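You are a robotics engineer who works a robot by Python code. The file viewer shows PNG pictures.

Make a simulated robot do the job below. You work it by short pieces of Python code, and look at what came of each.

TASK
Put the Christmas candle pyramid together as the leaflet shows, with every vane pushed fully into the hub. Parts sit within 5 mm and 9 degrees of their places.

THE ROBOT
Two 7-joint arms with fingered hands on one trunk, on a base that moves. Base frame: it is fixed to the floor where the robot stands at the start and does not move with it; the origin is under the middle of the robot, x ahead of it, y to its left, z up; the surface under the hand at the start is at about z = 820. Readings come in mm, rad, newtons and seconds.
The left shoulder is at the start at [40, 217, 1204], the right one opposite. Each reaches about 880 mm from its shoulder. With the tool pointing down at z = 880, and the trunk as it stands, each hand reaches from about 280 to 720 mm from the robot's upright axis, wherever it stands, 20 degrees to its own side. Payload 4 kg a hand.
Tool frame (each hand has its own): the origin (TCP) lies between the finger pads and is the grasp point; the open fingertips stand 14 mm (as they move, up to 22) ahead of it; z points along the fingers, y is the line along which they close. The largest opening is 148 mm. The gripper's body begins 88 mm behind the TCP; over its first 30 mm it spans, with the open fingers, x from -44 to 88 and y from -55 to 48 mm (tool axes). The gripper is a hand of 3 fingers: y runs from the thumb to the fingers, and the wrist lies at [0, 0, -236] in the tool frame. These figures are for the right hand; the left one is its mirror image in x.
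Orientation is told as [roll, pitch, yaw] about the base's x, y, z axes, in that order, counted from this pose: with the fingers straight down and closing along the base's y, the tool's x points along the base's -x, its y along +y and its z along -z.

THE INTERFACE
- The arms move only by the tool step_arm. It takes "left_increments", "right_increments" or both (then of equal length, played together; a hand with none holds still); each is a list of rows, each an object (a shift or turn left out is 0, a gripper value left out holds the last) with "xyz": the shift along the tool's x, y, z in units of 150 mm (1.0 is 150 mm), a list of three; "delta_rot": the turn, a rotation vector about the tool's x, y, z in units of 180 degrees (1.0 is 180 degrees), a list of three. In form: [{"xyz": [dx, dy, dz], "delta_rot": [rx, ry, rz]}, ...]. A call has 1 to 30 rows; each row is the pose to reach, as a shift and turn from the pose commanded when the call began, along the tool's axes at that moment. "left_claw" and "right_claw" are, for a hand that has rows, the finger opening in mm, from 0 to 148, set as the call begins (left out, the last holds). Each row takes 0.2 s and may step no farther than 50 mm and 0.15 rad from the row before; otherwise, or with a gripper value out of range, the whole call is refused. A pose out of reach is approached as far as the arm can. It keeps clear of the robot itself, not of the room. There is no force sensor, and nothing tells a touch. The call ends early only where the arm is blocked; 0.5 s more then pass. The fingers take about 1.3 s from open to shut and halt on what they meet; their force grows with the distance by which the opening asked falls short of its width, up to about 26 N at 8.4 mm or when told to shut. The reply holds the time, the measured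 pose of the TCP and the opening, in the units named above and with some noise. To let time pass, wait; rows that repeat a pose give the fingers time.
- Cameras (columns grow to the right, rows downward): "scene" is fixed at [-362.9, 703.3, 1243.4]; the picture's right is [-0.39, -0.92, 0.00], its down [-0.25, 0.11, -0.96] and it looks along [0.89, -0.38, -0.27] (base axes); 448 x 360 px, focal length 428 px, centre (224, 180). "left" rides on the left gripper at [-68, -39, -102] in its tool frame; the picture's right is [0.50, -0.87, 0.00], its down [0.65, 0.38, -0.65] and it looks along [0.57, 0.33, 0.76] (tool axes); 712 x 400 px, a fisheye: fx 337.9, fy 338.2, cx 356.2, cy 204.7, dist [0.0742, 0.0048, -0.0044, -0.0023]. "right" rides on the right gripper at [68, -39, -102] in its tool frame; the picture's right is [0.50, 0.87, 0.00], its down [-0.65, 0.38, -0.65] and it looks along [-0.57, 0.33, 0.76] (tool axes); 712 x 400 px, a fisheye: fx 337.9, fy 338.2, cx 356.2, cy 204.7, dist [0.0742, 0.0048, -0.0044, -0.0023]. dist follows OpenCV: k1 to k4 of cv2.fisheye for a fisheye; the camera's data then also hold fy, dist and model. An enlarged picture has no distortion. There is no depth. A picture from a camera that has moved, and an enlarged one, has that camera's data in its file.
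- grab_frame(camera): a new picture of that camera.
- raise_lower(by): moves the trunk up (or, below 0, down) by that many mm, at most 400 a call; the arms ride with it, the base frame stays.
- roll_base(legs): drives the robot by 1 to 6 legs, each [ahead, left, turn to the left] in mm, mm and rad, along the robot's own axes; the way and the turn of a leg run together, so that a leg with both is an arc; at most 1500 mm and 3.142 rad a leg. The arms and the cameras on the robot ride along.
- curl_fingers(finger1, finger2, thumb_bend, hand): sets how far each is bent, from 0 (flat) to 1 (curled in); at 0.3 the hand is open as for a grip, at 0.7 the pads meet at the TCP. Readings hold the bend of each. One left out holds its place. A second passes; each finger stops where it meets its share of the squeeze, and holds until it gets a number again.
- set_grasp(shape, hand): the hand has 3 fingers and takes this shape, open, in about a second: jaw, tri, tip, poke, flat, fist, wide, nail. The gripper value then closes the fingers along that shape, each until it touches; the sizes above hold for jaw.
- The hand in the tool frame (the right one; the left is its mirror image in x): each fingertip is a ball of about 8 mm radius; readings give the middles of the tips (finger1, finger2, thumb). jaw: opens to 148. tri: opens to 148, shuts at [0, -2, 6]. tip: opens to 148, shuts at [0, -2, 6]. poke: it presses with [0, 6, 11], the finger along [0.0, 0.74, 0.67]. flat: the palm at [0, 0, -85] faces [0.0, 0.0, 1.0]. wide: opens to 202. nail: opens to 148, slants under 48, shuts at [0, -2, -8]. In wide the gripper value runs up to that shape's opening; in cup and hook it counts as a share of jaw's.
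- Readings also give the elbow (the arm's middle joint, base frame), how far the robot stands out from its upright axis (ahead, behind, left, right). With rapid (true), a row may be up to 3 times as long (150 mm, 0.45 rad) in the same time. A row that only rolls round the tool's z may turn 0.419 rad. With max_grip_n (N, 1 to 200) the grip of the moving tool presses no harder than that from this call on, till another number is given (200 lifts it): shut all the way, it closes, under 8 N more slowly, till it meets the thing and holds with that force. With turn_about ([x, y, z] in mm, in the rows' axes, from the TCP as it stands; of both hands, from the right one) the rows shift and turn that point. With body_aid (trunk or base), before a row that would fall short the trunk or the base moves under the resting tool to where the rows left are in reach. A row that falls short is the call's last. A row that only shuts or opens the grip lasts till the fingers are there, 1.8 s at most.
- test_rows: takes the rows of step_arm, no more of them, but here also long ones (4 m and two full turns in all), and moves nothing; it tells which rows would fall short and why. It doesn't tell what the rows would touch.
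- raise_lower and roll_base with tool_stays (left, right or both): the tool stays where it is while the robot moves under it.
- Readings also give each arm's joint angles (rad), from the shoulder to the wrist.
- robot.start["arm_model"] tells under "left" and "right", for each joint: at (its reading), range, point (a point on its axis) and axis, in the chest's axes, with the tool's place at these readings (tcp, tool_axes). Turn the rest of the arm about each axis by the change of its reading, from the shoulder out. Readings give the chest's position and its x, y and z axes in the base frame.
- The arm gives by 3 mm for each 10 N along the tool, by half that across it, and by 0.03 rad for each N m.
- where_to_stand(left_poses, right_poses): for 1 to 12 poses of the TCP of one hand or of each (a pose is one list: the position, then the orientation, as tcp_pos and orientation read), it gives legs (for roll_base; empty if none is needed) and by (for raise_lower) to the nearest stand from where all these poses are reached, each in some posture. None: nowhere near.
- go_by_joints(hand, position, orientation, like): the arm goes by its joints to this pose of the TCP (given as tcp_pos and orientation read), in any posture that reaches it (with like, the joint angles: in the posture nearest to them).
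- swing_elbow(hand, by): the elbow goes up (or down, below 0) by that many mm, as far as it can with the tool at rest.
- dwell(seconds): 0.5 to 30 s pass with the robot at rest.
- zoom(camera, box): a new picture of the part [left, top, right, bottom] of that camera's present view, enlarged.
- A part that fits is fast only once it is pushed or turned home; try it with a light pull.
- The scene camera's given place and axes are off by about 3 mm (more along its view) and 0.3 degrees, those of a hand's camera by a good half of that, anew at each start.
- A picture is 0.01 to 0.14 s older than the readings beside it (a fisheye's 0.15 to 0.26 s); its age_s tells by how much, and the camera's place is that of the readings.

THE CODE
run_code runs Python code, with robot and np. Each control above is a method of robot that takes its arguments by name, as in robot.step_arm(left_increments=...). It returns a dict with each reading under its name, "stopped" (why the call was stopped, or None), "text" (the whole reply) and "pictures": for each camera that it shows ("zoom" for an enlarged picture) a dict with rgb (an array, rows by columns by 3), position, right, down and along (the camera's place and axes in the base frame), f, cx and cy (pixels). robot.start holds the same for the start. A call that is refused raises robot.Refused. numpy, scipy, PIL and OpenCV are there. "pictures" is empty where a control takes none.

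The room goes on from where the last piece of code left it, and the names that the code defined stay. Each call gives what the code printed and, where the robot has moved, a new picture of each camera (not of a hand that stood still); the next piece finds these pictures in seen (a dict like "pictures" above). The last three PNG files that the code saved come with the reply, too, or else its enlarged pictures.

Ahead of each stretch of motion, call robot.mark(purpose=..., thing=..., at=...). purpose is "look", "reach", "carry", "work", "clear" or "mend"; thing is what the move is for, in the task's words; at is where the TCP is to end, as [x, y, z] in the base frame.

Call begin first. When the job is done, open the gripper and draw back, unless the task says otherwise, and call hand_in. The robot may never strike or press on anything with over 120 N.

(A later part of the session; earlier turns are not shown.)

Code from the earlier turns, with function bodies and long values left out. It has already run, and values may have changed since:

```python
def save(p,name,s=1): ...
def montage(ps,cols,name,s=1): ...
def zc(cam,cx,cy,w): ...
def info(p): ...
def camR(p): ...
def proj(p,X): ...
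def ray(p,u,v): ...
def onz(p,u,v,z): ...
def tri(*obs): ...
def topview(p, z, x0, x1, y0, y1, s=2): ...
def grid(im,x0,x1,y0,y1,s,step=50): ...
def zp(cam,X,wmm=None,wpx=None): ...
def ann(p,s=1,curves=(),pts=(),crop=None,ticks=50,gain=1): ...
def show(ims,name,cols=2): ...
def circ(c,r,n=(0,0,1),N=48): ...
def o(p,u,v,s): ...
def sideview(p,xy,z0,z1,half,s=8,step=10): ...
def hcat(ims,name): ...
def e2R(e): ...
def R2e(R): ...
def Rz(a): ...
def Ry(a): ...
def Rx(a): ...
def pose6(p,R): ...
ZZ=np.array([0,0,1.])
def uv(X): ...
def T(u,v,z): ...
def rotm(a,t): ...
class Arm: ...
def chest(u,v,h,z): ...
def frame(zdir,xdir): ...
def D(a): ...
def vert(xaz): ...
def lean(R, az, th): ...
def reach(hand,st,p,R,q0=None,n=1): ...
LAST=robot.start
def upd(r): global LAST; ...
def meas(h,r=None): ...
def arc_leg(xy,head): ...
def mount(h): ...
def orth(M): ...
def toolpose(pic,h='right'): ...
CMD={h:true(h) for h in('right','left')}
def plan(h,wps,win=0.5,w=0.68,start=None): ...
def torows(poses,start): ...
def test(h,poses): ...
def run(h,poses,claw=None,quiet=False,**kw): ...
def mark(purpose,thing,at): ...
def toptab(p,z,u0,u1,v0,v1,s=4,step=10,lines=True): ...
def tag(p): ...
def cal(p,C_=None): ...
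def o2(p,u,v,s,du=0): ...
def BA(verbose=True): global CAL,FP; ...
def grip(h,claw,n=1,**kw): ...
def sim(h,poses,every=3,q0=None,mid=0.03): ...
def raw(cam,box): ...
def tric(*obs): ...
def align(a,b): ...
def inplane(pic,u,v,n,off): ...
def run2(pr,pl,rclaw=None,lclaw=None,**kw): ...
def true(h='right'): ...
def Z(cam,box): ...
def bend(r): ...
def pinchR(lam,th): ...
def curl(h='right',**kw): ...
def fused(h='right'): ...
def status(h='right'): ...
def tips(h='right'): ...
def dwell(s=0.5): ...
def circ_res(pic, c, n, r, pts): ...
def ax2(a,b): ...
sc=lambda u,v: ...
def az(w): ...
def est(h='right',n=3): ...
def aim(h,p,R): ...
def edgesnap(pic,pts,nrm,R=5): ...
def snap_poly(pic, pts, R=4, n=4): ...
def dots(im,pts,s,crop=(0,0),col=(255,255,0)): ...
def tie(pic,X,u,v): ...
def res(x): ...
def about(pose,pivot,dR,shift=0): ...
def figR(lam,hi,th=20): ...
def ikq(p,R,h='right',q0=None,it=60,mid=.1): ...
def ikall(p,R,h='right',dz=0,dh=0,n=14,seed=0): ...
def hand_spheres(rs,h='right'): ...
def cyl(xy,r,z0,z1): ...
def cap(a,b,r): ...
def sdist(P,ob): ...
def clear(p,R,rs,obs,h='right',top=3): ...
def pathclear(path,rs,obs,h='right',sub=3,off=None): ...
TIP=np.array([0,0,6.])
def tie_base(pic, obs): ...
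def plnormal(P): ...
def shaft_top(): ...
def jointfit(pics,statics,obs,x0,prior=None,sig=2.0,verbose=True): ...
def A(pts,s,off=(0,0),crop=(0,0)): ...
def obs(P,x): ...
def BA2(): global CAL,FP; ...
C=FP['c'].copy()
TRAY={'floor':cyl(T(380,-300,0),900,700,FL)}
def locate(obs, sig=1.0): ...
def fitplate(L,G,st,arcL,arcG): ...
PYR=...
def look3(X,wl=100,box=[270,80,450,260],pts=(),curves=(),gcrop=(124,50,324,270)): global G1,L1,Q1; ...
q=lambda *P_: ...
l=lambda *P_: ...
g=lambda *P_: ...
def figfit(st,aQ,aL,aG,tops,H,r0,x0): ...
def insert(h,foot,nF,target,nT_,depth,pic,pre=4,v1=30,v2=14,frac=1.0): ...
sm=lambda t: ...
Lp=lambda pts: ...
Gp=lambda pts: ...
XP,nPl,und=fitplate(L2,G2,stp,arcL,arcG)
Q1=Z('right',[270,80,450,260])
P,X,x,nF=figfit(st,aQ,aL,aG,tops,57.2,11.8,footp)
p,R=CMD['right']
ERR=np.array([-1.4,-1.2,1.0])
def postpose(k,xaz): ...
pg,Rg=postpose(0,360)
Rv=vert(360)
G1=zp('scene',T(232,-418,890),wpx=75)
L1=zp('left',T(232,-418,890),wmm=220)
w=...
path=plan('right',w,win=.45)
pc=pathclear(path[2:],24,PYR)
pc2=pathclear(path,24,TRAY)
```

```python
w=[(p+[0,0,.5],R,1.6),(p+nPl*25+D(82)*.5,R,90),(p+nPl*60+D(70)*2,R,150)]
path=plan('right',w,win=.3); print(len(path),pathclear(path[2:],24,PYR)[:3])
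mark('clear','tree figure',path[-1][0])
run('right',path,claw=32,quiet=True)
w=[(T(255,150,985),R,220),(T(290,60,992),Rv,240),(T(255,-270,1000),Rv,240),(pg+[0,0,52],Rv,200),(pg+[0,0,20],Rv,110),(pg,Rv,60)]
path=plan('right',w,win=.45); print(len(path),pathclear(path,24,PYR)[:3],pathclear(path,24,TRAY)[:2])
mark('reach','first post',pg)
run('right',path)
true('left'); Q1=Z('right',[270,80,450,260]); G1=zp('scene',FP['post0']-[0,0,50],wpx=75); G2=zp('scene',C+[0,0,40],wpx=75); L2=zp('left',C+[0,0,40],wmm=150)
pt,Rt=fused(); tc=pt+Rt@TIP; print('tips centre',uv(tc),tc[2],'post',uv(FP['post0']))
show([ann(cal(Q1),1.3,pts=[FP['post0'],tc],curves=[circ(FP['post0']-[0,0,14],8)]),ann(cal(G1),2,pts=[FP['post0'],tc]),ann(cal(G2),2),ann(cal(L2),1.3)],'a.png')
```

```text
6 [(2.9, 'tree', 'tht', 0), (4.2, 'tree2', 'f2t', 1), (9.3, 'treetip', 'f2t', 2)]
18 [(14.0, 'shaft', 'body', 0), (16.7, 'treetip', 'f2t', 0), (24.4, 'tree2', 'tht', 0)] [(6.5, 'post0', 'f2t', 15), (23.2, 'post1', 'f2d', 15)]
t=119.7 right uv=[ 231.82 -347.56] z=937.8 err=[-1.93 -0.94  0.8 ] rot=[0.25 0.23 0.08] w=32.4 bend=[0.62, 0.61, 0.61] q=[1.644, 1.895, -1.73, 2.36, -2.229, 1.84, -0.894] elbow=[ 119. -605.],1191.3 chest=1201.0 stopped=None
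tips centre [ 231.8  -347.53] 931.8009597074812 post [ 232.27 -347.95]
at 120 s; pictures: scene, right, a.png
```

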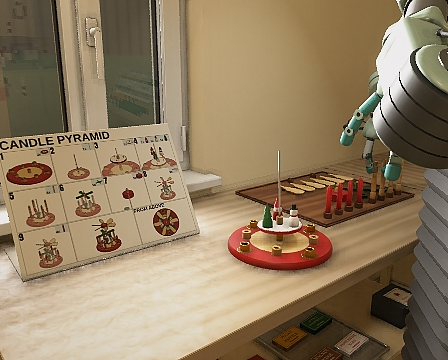

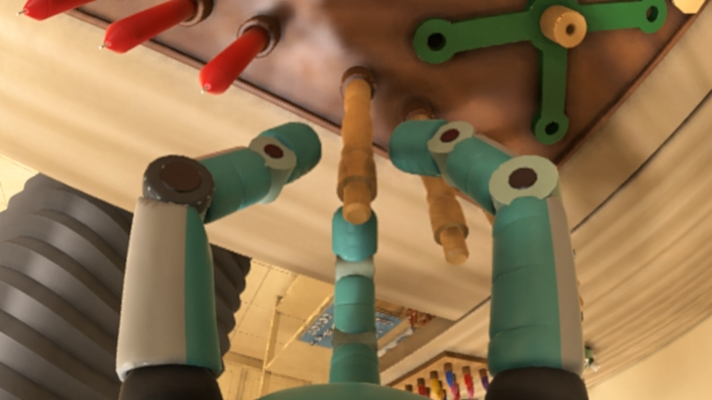

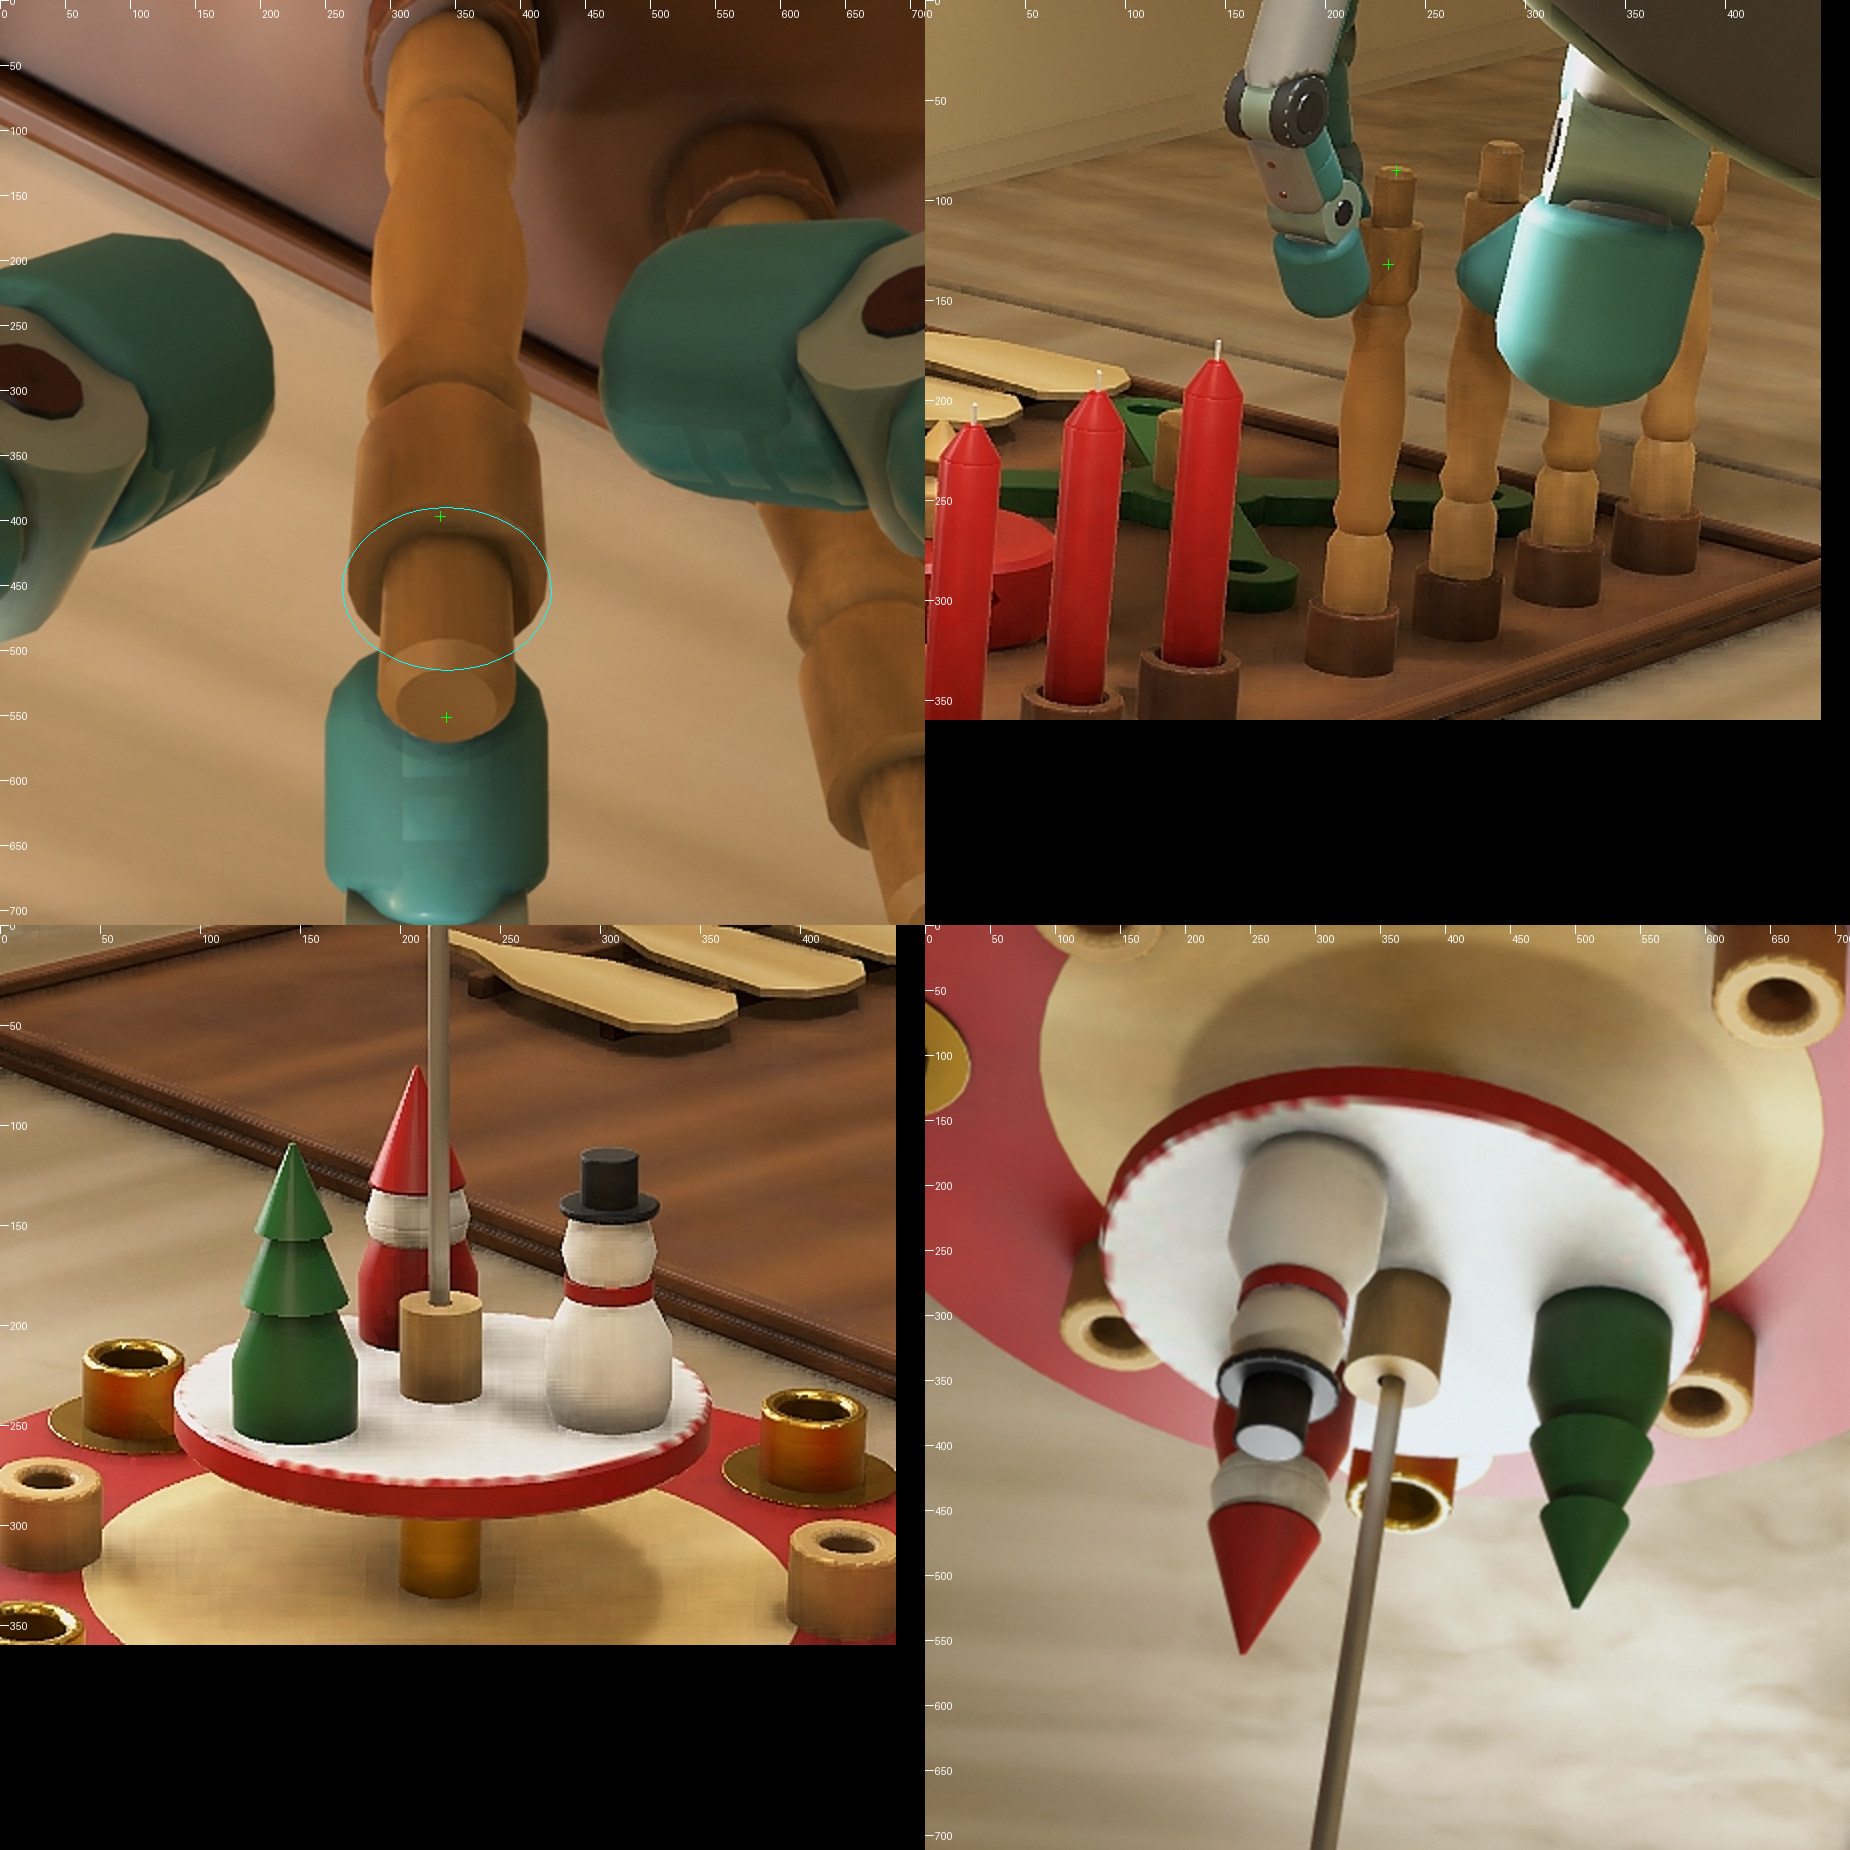

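```python
mark('reach','first post',pg)
grip('right',0); print(LAST['right_fingertips'])
for k in ('post0','pcup0'): pass
TRAY.pop('post0',None)
for k in range(4): PYR['w%d'%k]=cyl(FP['w%d'%k],11,838,853.5); PYR['b%d'%k]=cyl(FP['b%d'%k],11,838,853.5)
def heldclear(path,a,b,r,obs,h='right',sub=3):
    # held capsule a..b in tool frame
    dp,dR=est(h); worst={}; pr=CMD[h]; S=np.linspace(0,1,14)[:,None]*(np.array(b,float)-a)+a
    for i,(p,R) in enumerate(path):
        for t in np.arange(1,sub+1)/sub:
            Pp=S@orth(pr[1]*(1-t)+R*t).T+pr[0]*(1-t)+p*t+dp
            for k,ob in obs.items():
                d=round(float(sdist(Pp,ob).min()-r),1)
                if k not in worst or d<worst[k][0]: worst[k]=(d,k,i)
        pr=(p,R)
    return sorted(worst.values())[:5]
p,R=CMD['right']; ERP=np.array([-0.7,-0.5,1.8])
ph=FP['w2']+[0,0,112+10]-ERP; Rh=vert(390)
w=[(p+[0,0,14],R,70),(p+[0,0,38],R,150),(T(185,-300,1000),R,220),(T(160,-120,1010),R,240),(T(108,30,1010),vert(372),240),(T(92,110,1005),vert(384),200),(ph+[0,0,14],Rh,150),(ph,Rh,60)]
path=plan('right',w,win=.5); print(len(path))
print(pathclear(path,16,PYR)); print(heldclear(path,(0,0,0),(0,0,104),8,{**PYR,**{k:v for k,v in TRAY.items() if k not in('pcup0','floor')}}))
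sim('right',path,3); test('right',path)
```

```text
t=121.2 right uv=[ 231.7  -347.73] z=937.5 err=[-2.01 -1.13  0.46] rot=[0.25 0.24 0.07] w=13.0 bend=[0.67, 0.67, 0.67] q=[1.644, 1.897, -1.731, 2.361, -2.229, 1.838, -0.892] elbow=[ 116. -605.],1189.5 chest=1201.0 stopped=None
[[11.9, 7.6, 5.3], [-12.4, 7.3, 4.6], [-0.8, -13.6, 5.4]]
19
[(33.2, 'shaft', 'f1m', 14), (47.9, 'treetip', 'f1t', 18), (53.7, 'tree2', 'f1t', 18), (61.5, 'snow', 'f2t', 18), (63.5, 'tree', 'f1t', 18)]
[(9.4, 'w2', 18), (27.2, 'pcup1', 0), (28.0, 'cand3', 4), (31.2, 'post1', 0), (33.8, 'snow', 13)]
0 [ 234. -347.] 940.0 [ 1.63  1.87 -1.72  2.35 -2.23  1.84 -0.88] e 0.0 elb [ 123. -603.] 1192.0 wr [ 234. -347.] 1176.0
3 [ 209. -321.] 987.0 [ 1.63  1.81 -1.52  2.45 -2.17  2.02 -0.81] e 0.0 elb [ 140. -591.] 1199.0 wr [ 209. -321.] 1223.0
6 [ 171. -201.] 1006.0 [ 1.66  1.37 -1.49  2.48 -2.1   2.03 -0.3 ] e 20.2 elb [ 247. -469.] 1213.0 wr [ 181. -199.] 1243.0
9 [141. -66.] 1010.0 [ 1.65  0.89 -1.5   2.33 -2.1   2.   -0.07] e 0.0 elb [ 290. -302.] 1225.0 wr [141. -66.] 1246.0
12 [102.  59.] 1008.0 [ 1.67  0.51 -1.56  2.02 -2.09  1.93 -0.18] e 0.0 elb [ 266. -167.] 1236.0 wr [102.  59.] 1244.0
15 [120. 143.] 992.0 [ 1.68  0.34 -1.65  1.67 -2.05  1.83 -0.53] e 0.0 elb [ 238. -110.] 1239.0 wr [119. 143.] 1227.0
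18 [131. 157.] 974.0 [ 1.67  0.32 -1.69  1.59 -2.03  1.78 -0.59] e 0.0 elb [ 234. -102.] 1232.0 wr [131. 157.] 1209.0
19 rows: right hand would fall short: row 5, 6, 7, 8 (row 5: joint 4 at its end (1 is at the shoulder); short by 9.0 mm and 0.0 rad; another posture of the arm reaches the last pose; with body_aid the robot looks for a place from which the rows are in reach)
right fingertips at the last pose, as now bent (base frame): [[395.0, 262.0, 971.0], [378.0, 245.0, 971.0], [372.0, 268.0, 971.0]]
at 121 s; pictures: scene, right
```

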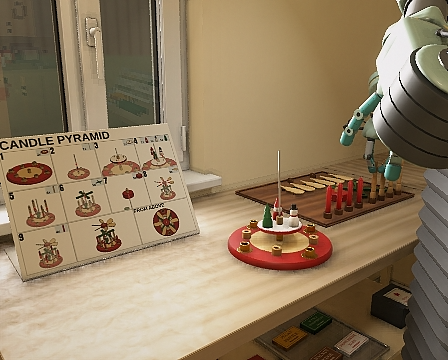

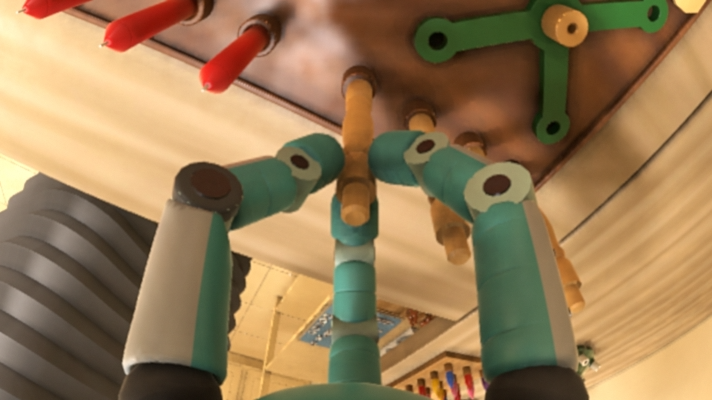

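```python
w=[(p+[0,0,14],R,70),(p+[0,0,50],R,170),(T(236,-335,1045),R,230),(T(226,-190,1058),R,240),(T(125,15,1048),vert(372),240),(T(103,115,1025),vert(384),220),(ph+[0,0,18],Rh,170),(ph,Rh,60)]
path=plan('right',w,win=.5); print(len(path))
pc=pathclear(path,16,PYR); hc=heldclear(path,(0,0,0),(0,0,104),8,{**PYR,**{k:v for k,v in TRAY.items() if k not in('pcup0','floor')}}); print(pc,hc)
r=test('right',path)
assert 'every row' in r['text'] and pc[0][0]>10 and hc[1][0]>10
mark('carry','first post',ph-[0,0,24])
run('right',path)
def lookpost(W):
    global Q1,L1,G1
    true('left'); Q1=zp('right',W+[0,0,12],wmm=70); L1=zp('left',W+[0,0,50],wmm=150); G1=zp('scene',W+[0,0,50],wpx=90)
    show([ann(cal(Q1),1.3,pts=[W]),ann(cal(L1),1.3,pts=[W])],'a.png'); ann(cal(G1),3,pts=[W],crop=(124,0,324,360)).save('b.png')
lookpost(FP['w2'])
```

```text
20
[(25.5, 'shaft', 'f1m', 15), (47.9, 'treetip', 'f1t', 19), (53.7, 'tree2', 'f1t', 19), (61.5, 'snow', 'f2t', 19), (63.5, 'tree', 'f1t', 19)] [(9.4, 'w2', 19), (14.5, 'wick3', 5), (17.5, 'cand3', 5), (20.6, 'wick2', 6), (23.5, 'snow', 14)]
20 rows: every row is in reach
right fingertips at the last pose, as now bent (base frame): [[395.0, 262.0, 971.0], [378.0, 245.0, 971.0], [372.0, 268.0, 971.0]]
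t=126.4 right uv=[130.05 156.42] z=976.1 err=[-0.9  -0.83  2.34] rot=[ 0.19  0.01 -0.28] w=13.1 bend=[0.67, 0.68, 0.67] q=[1.557, 0.333, -1.499, 1.635, -2.248, 2.002, -0.66] elbow=[ 241. -107.],1196.6 chest=1197.9 stopped=None
at 126 s; pictures: scene, right, a.png, b.png
```

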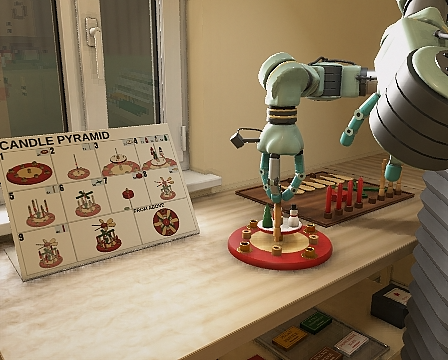

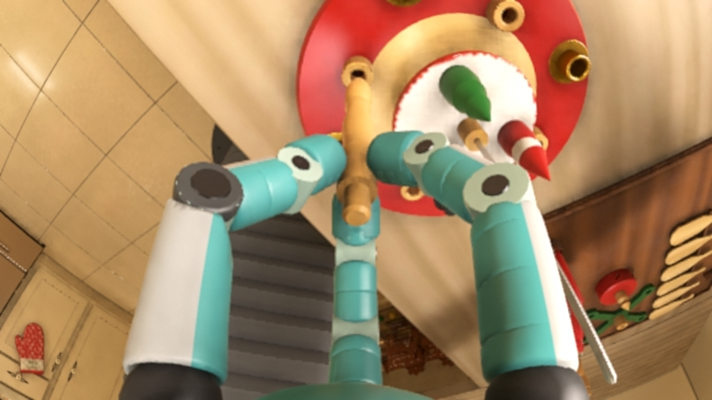

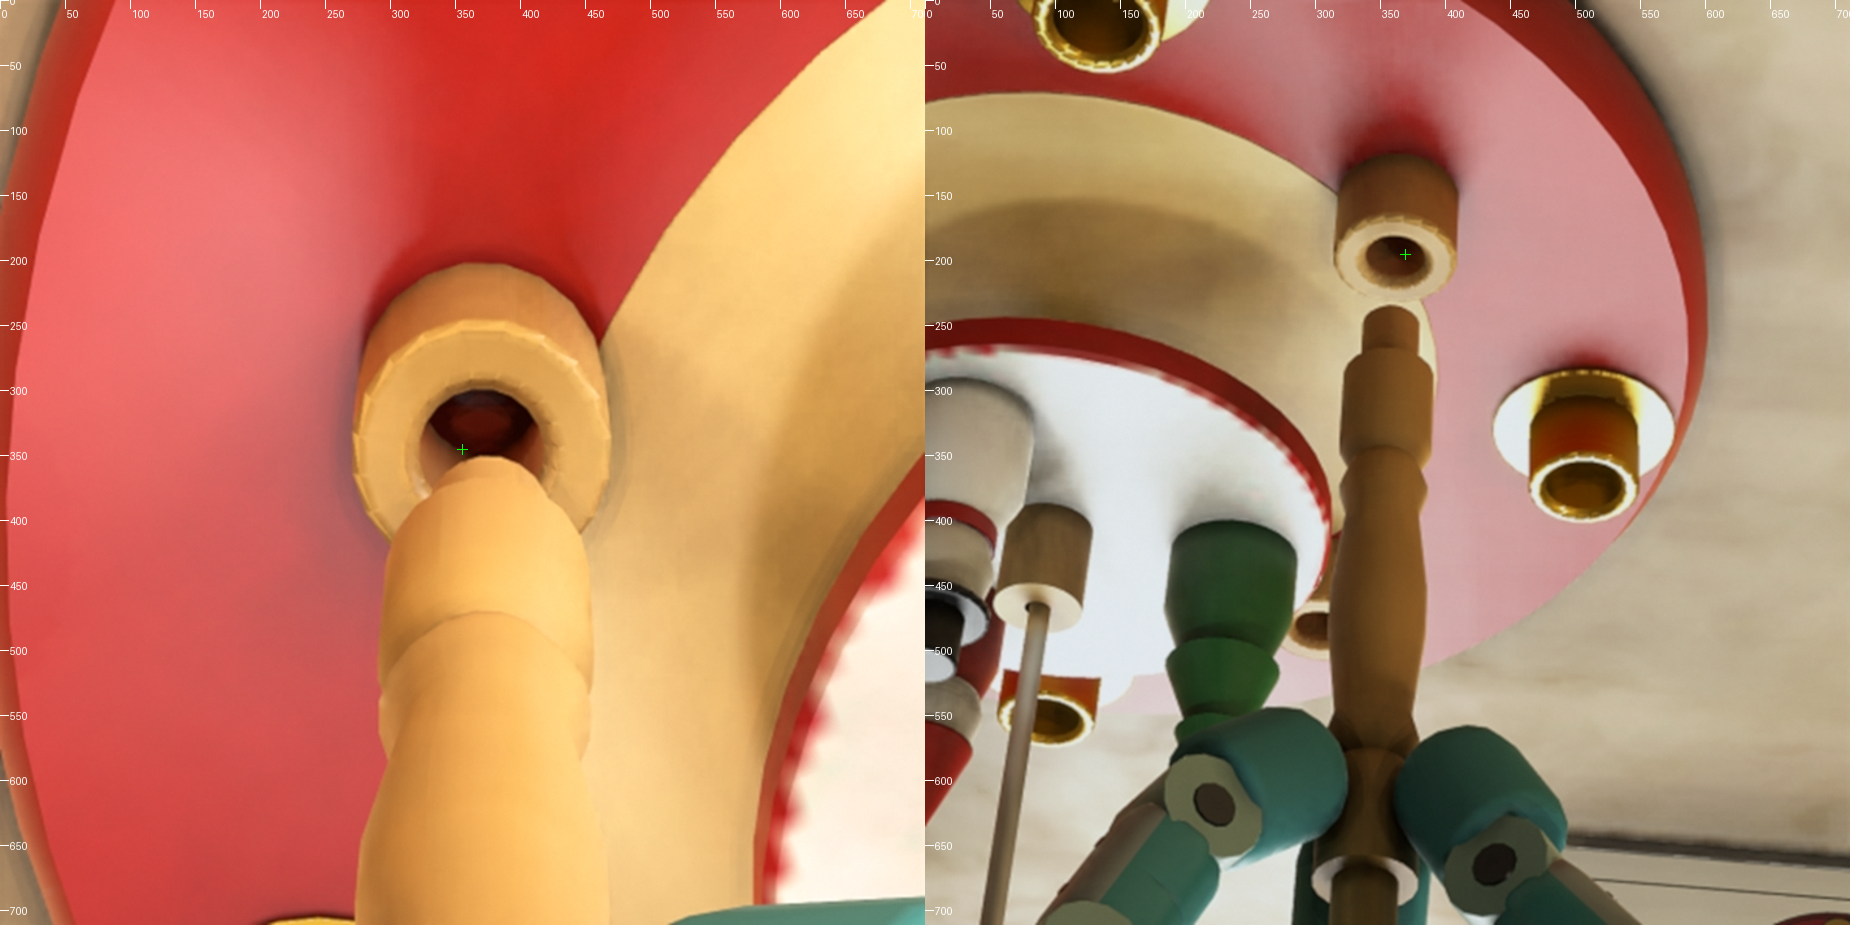

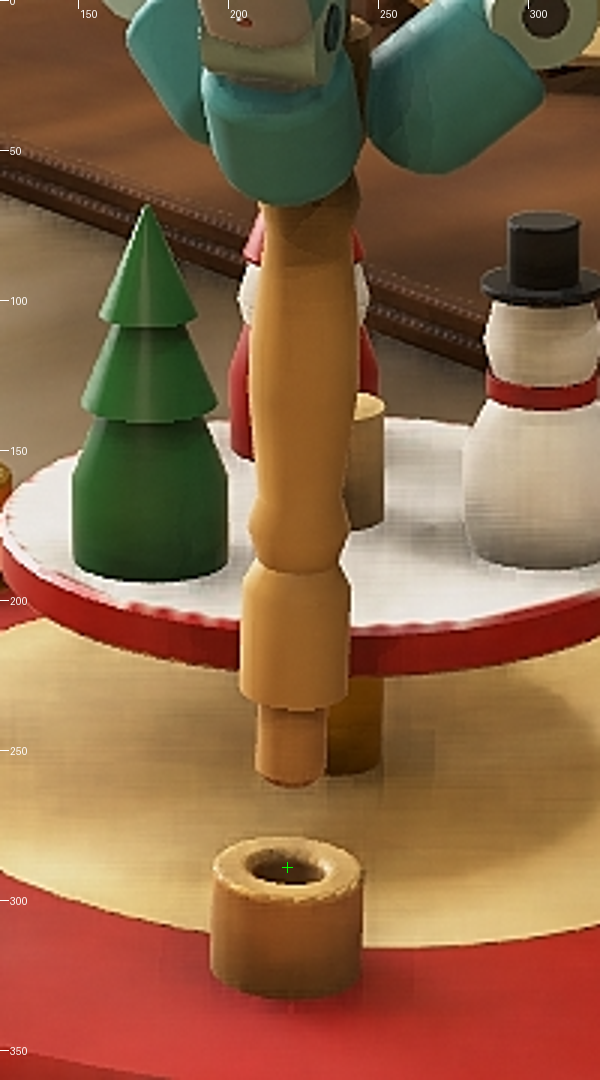

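```python
g3=lambda *P_:A(P_,3,crop=(124,0))
def lineres(pic,a,b,pts):
    pa,pb=proj(pic,[a,b]); d=(pb-pa)/np.linalg.norm(pb-pa)
    return [float(d[0]*(p_[1]-pa[1])-d[1]*(p_[0]-pa[0])) for p_ in np.atleast_2d(pts)]
def postfit(W,st,ax,ends,zf=None,rf=4.2,L_=100):
    pt,Rt=toolpose(Q1); tc=pt+Rt@TIP
    def obs(P,x):
        c=x[:3]; n=ax2(*x[3:5]); r=[]
        for i,a in ax: r+=[(3 if i==2 else 1.5)*e for e in lineres(P[i],c,c+n*L_,a)]
        for i,a in ends: r+=[(3 if i==2 else 1.5)*e for e in circ_res(P[i],c,n,rf,np.atleast_2d(a))]
        sh=P[0]['position']-cal(Q1)['position']; d=tc+sh-c; r+=list((d-n*(d@n))/1.0)
        if zf is not None: r.append((d@n-zf)/0.7)
        return r
    P,X,x=jointfit([Q1,L1,G1],st,obs,np.r_[W+[0,0,10],0,0]); P[0]['raw']=Q1
    d=x[:3]-X['w']; n=ax2(*x[3:5]); sh=P[0]['position']-cal(Q1)['position']
    print('lat',d[:2],'gap',d[2].round(1),'tilt',np.degrees(n[:2]),'len',((tc+sh-x[:3])@n).round(1),'W err',X['w']-W)
    return P,X,x[:3],n
st={'w':[(0,*q(482,440)),(1,*l(1396,257)),(2,*g3(288,866))]}
P,X,ft,nF=postfit(FP['w2'],st,[(0,q((487.5,560),(486,650),(481.5,850))),(1,l((1390.5,330),(1386.5,420),(1378,600),(1364.5,880))),(2,g3((291.5,745),(295.5,650),(305,350)))],[(2,g3(290,787)),(1,l(1391,304))])
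```

```text
rms 2.82 max 12.8 shifts [ 0.89 -0.15  0.77 -1.18 -0.32  0.54  0.24  0.47 -1.42]
lat [ 0.49 -0.21] gap 10.1 tilt [-0.6   0.47] len 108.8 W err [ 2.42 -0.89 -2.24]
at 126 s; pictures: none, as the robot has not moved
```

```python
def showpost(P,X,ft,nF):
    cv=[np.array([ft,ft+nF*130]),circ(ft,4.2,nF),circ(ft+nF*12,7.8,nF),circ(X['w'],7),circ(X['w'],11)]
    show([ann(P[0],1.3,curves=cv),ann(P[1],1.3,curves=cv)],'a.png'); ann(P[2],3,curves=cv,crop=(124,0,324,360)).save('b.png')
showpost(P,X,ft,nF)
```

```text
at 126 s; pictures: a.png, b.png
```

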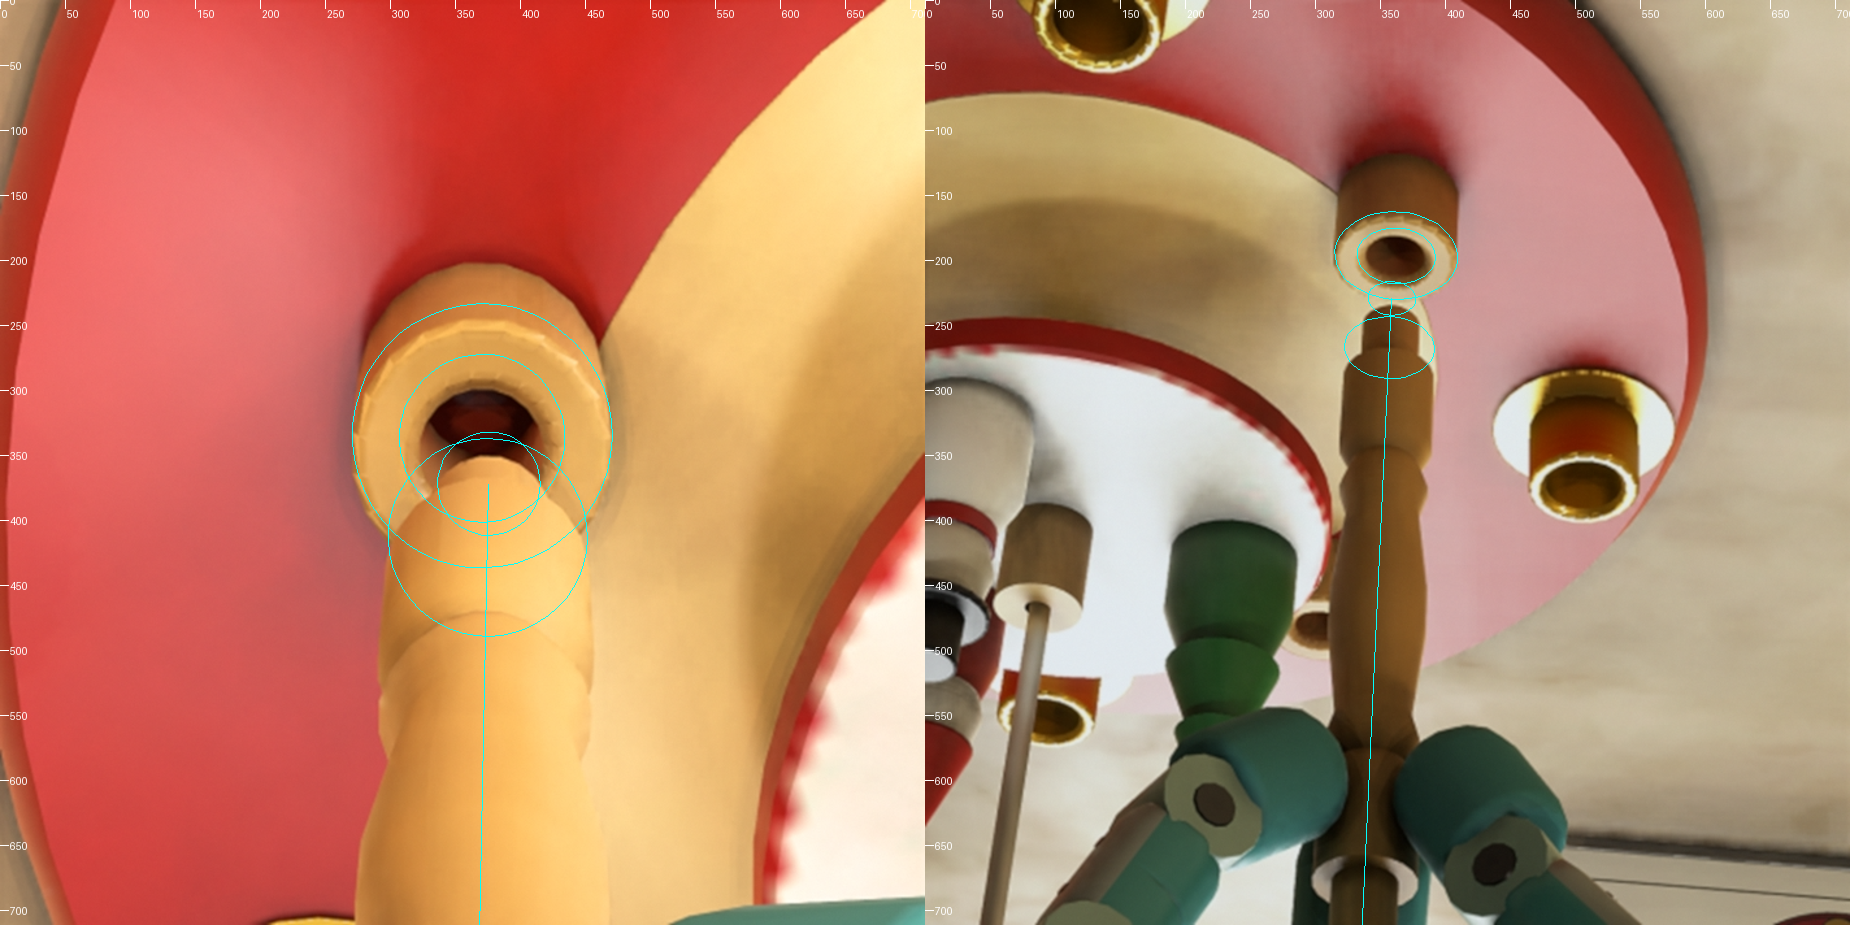

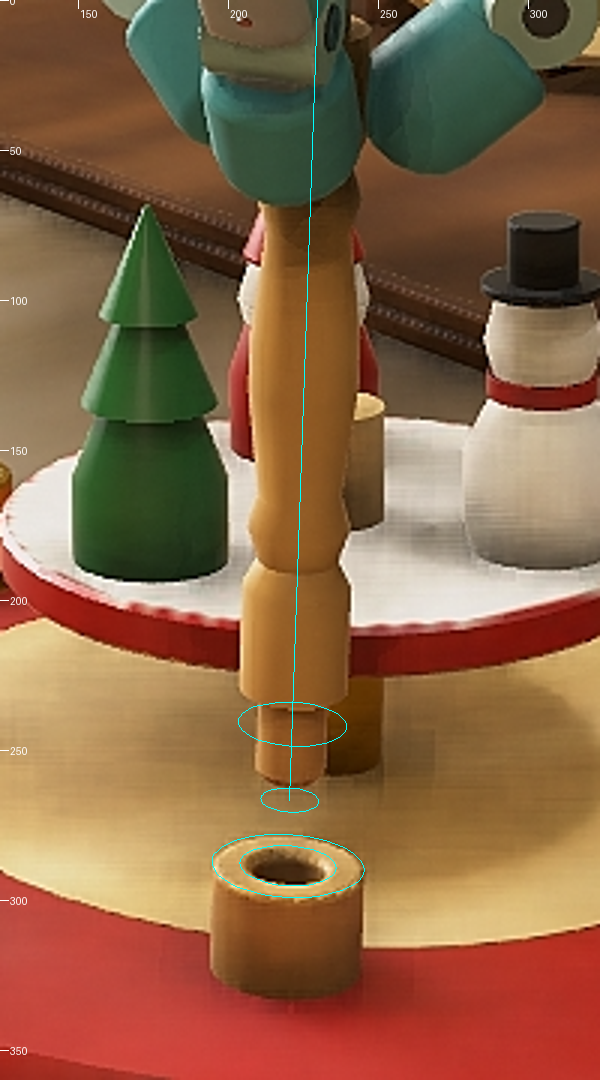

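```python
def postfit(W,st,ax,ends,zf=None,rf=4.2,L_=100,pics=None):
    pics=pics or [Q1,L1,G1]
    pt,Rt=toolpose(Q1); tc=pt+Rt@TIP
    def obs(P,x):
        c=x[:3]; n=ax2(*x[3:5]); r=[]
        for i,a in ax: r+=[(3 if i==2 else 1.5)*e for e in lineres(P[i],c,c+n*L_,a)]
        for i,a in ends:
            e=P[i]['position']-c; e-=n*(e@n); e/=np.linalg.norm(e); pa,pb=proj(P[i],[c+e*rf,c+e*rf+n*10]); d=(pb-pa)/np.linalg.norm(pb-pa)
            r.append((3 if i==2 else 1.5 if i==1 else .7)*float((a-pa)@d))
        sh=P[0]['position']-cal(Q1)['position']; d=tc+sh-c; r+=list((d-n*(d@n))/1.0)
        if zf is not None: r.append((d@n-zf)/0.7)
        return r
    P,X,x=jointfit(pics,st,obs,np.r_[W+[0,0,12],0,0]); P[0]['raw']=Q1
    d=x[:3]-X['w']; n=ax2(*x[3:5]); sh=P[0]['position']-cal(Q1)['position']
    print('lat',d[:2],'gap',d[2].round(1),'tilt',np.degrees(n[:2]),'len',((tc+sh-x[:3])@n).round(1),'W err',X['w']-W)
    return P,X,x[:3],n
st={'w':[(0,*q(482,443)),(1,*l(1396,257)),(2,*g3(288,866))]}
P,X,ft,nF=postfit(FP['w2'],st,[(0,q((487.5,560),(486,650),(481.5,850))),(1,l((1390.5,330),(1386.5,420),(1378,600),(1364.5,880))),(2,g3((291.5,745),(295.5,650),(305,350)))],[(2,g3(290,787)),(1,l(1391,304)),(0,q(487,456))])
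showpost(P,X,ft,nF)
```

```text
rms 0.8 max 2.3 shifts [ 0.31 -0.43  0.94  0.3   0.02 -0.89 -0.62  0.41 -0.04]
lat [ 0.47 -0.15] gap 14.6 tilt [-0.63  0.45] len 103.4 W err [ 1.84 -1.13 -1.21]
at 126 s; pictures: a.png, b.png
```

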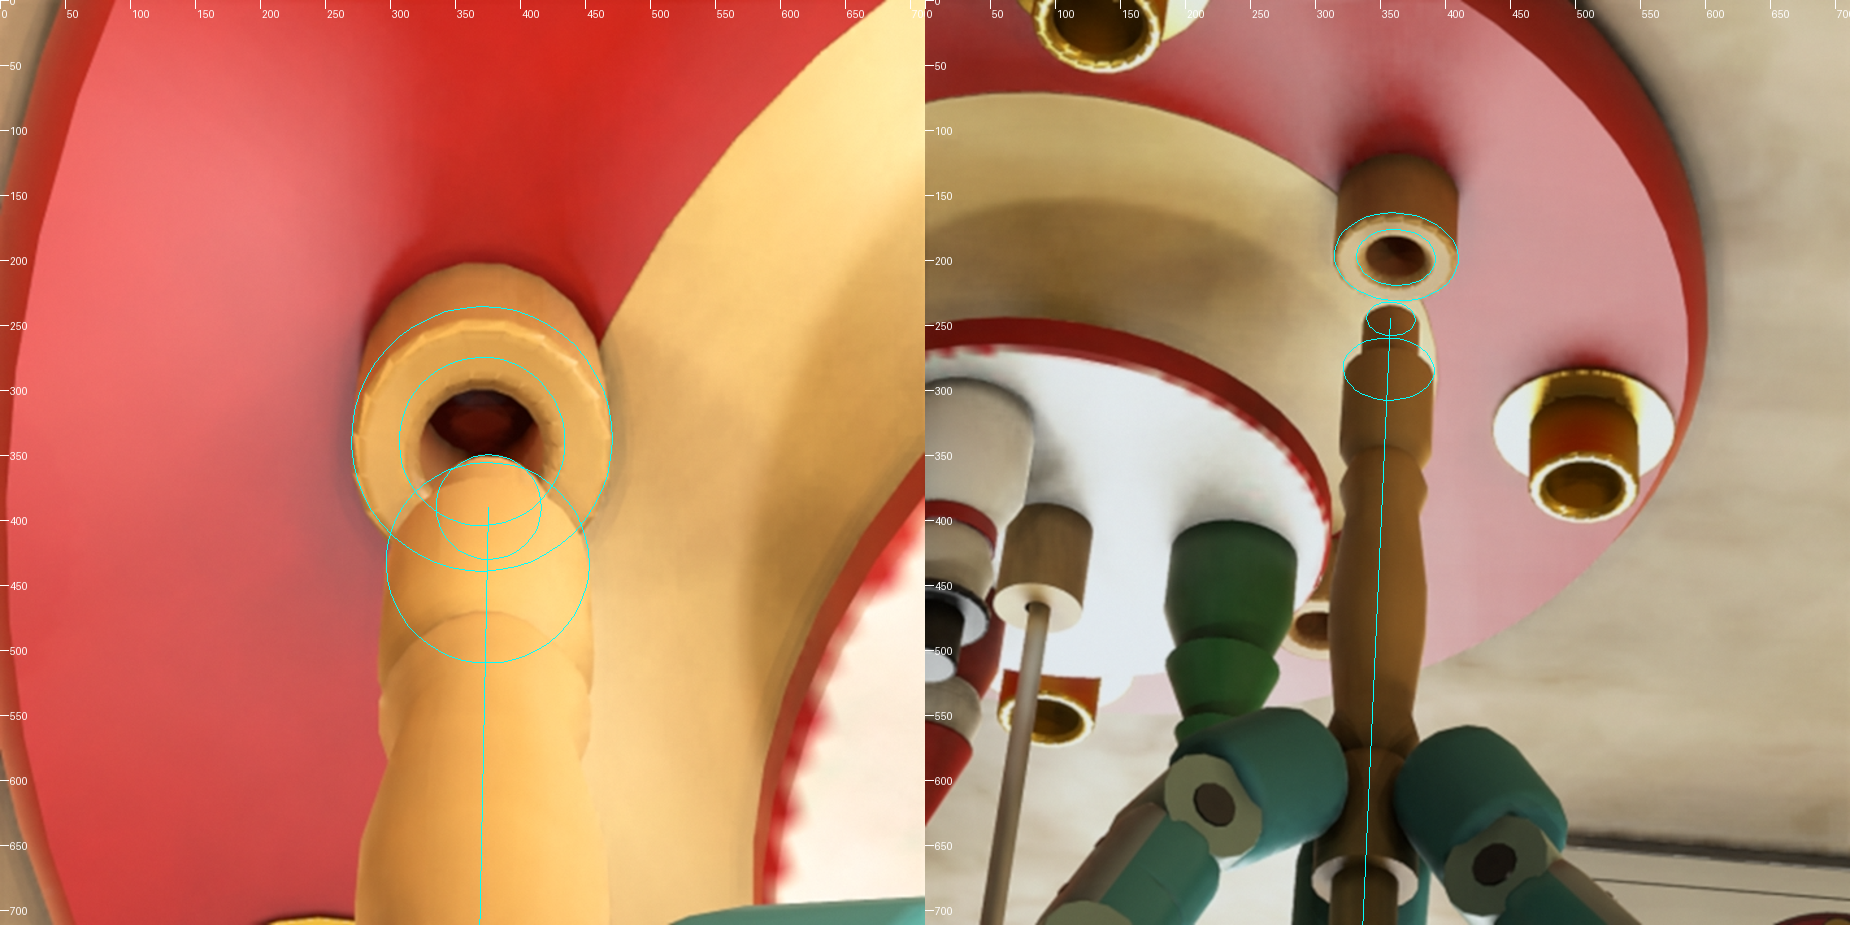

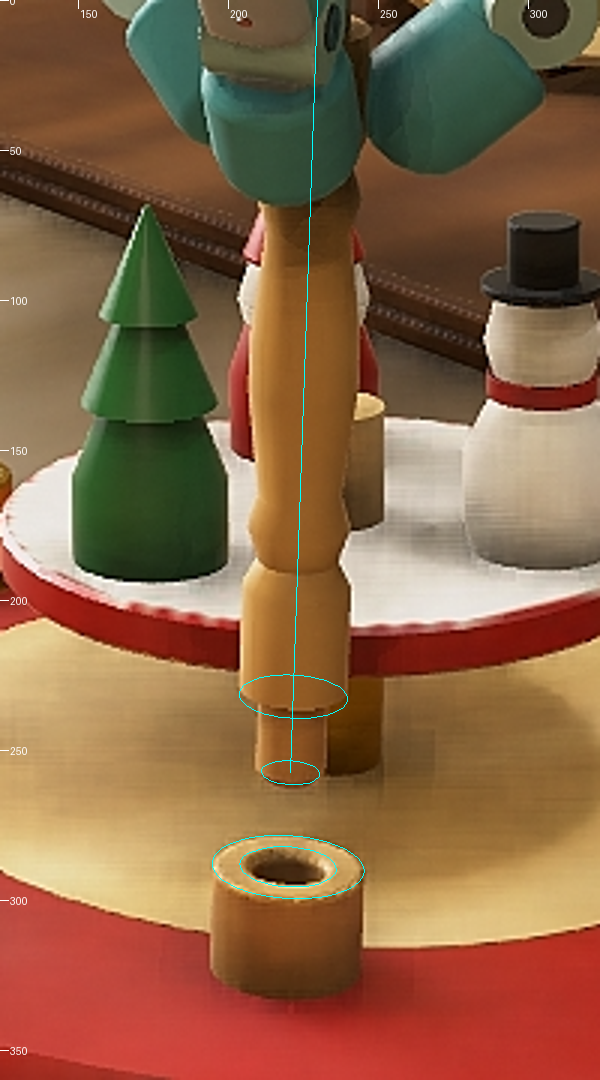

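```python
path=insert('right',ft,nF,X['w'],ZZ,15.0,P[0],v2=18)
print(len(path)); run('right',path)
lookpost(FP['w2'])
```

```text
10
t=128.6 right uv=[129.8  155.61] z=949.1 err=[-1.68 -0.96  4.89] rot=[-0.06 -0.15 -0.24] w=13.6 bend=[0.67, 0.68, 0.67] q=[1.504, 0.34, -1.51, 1.641, -2.271, 1.953, -0.639] elbow=[ 239. -109.],1177.3 chest=1197.9 stopped=None
at 129 s; pictures: scene, right, a.png, b.png
```

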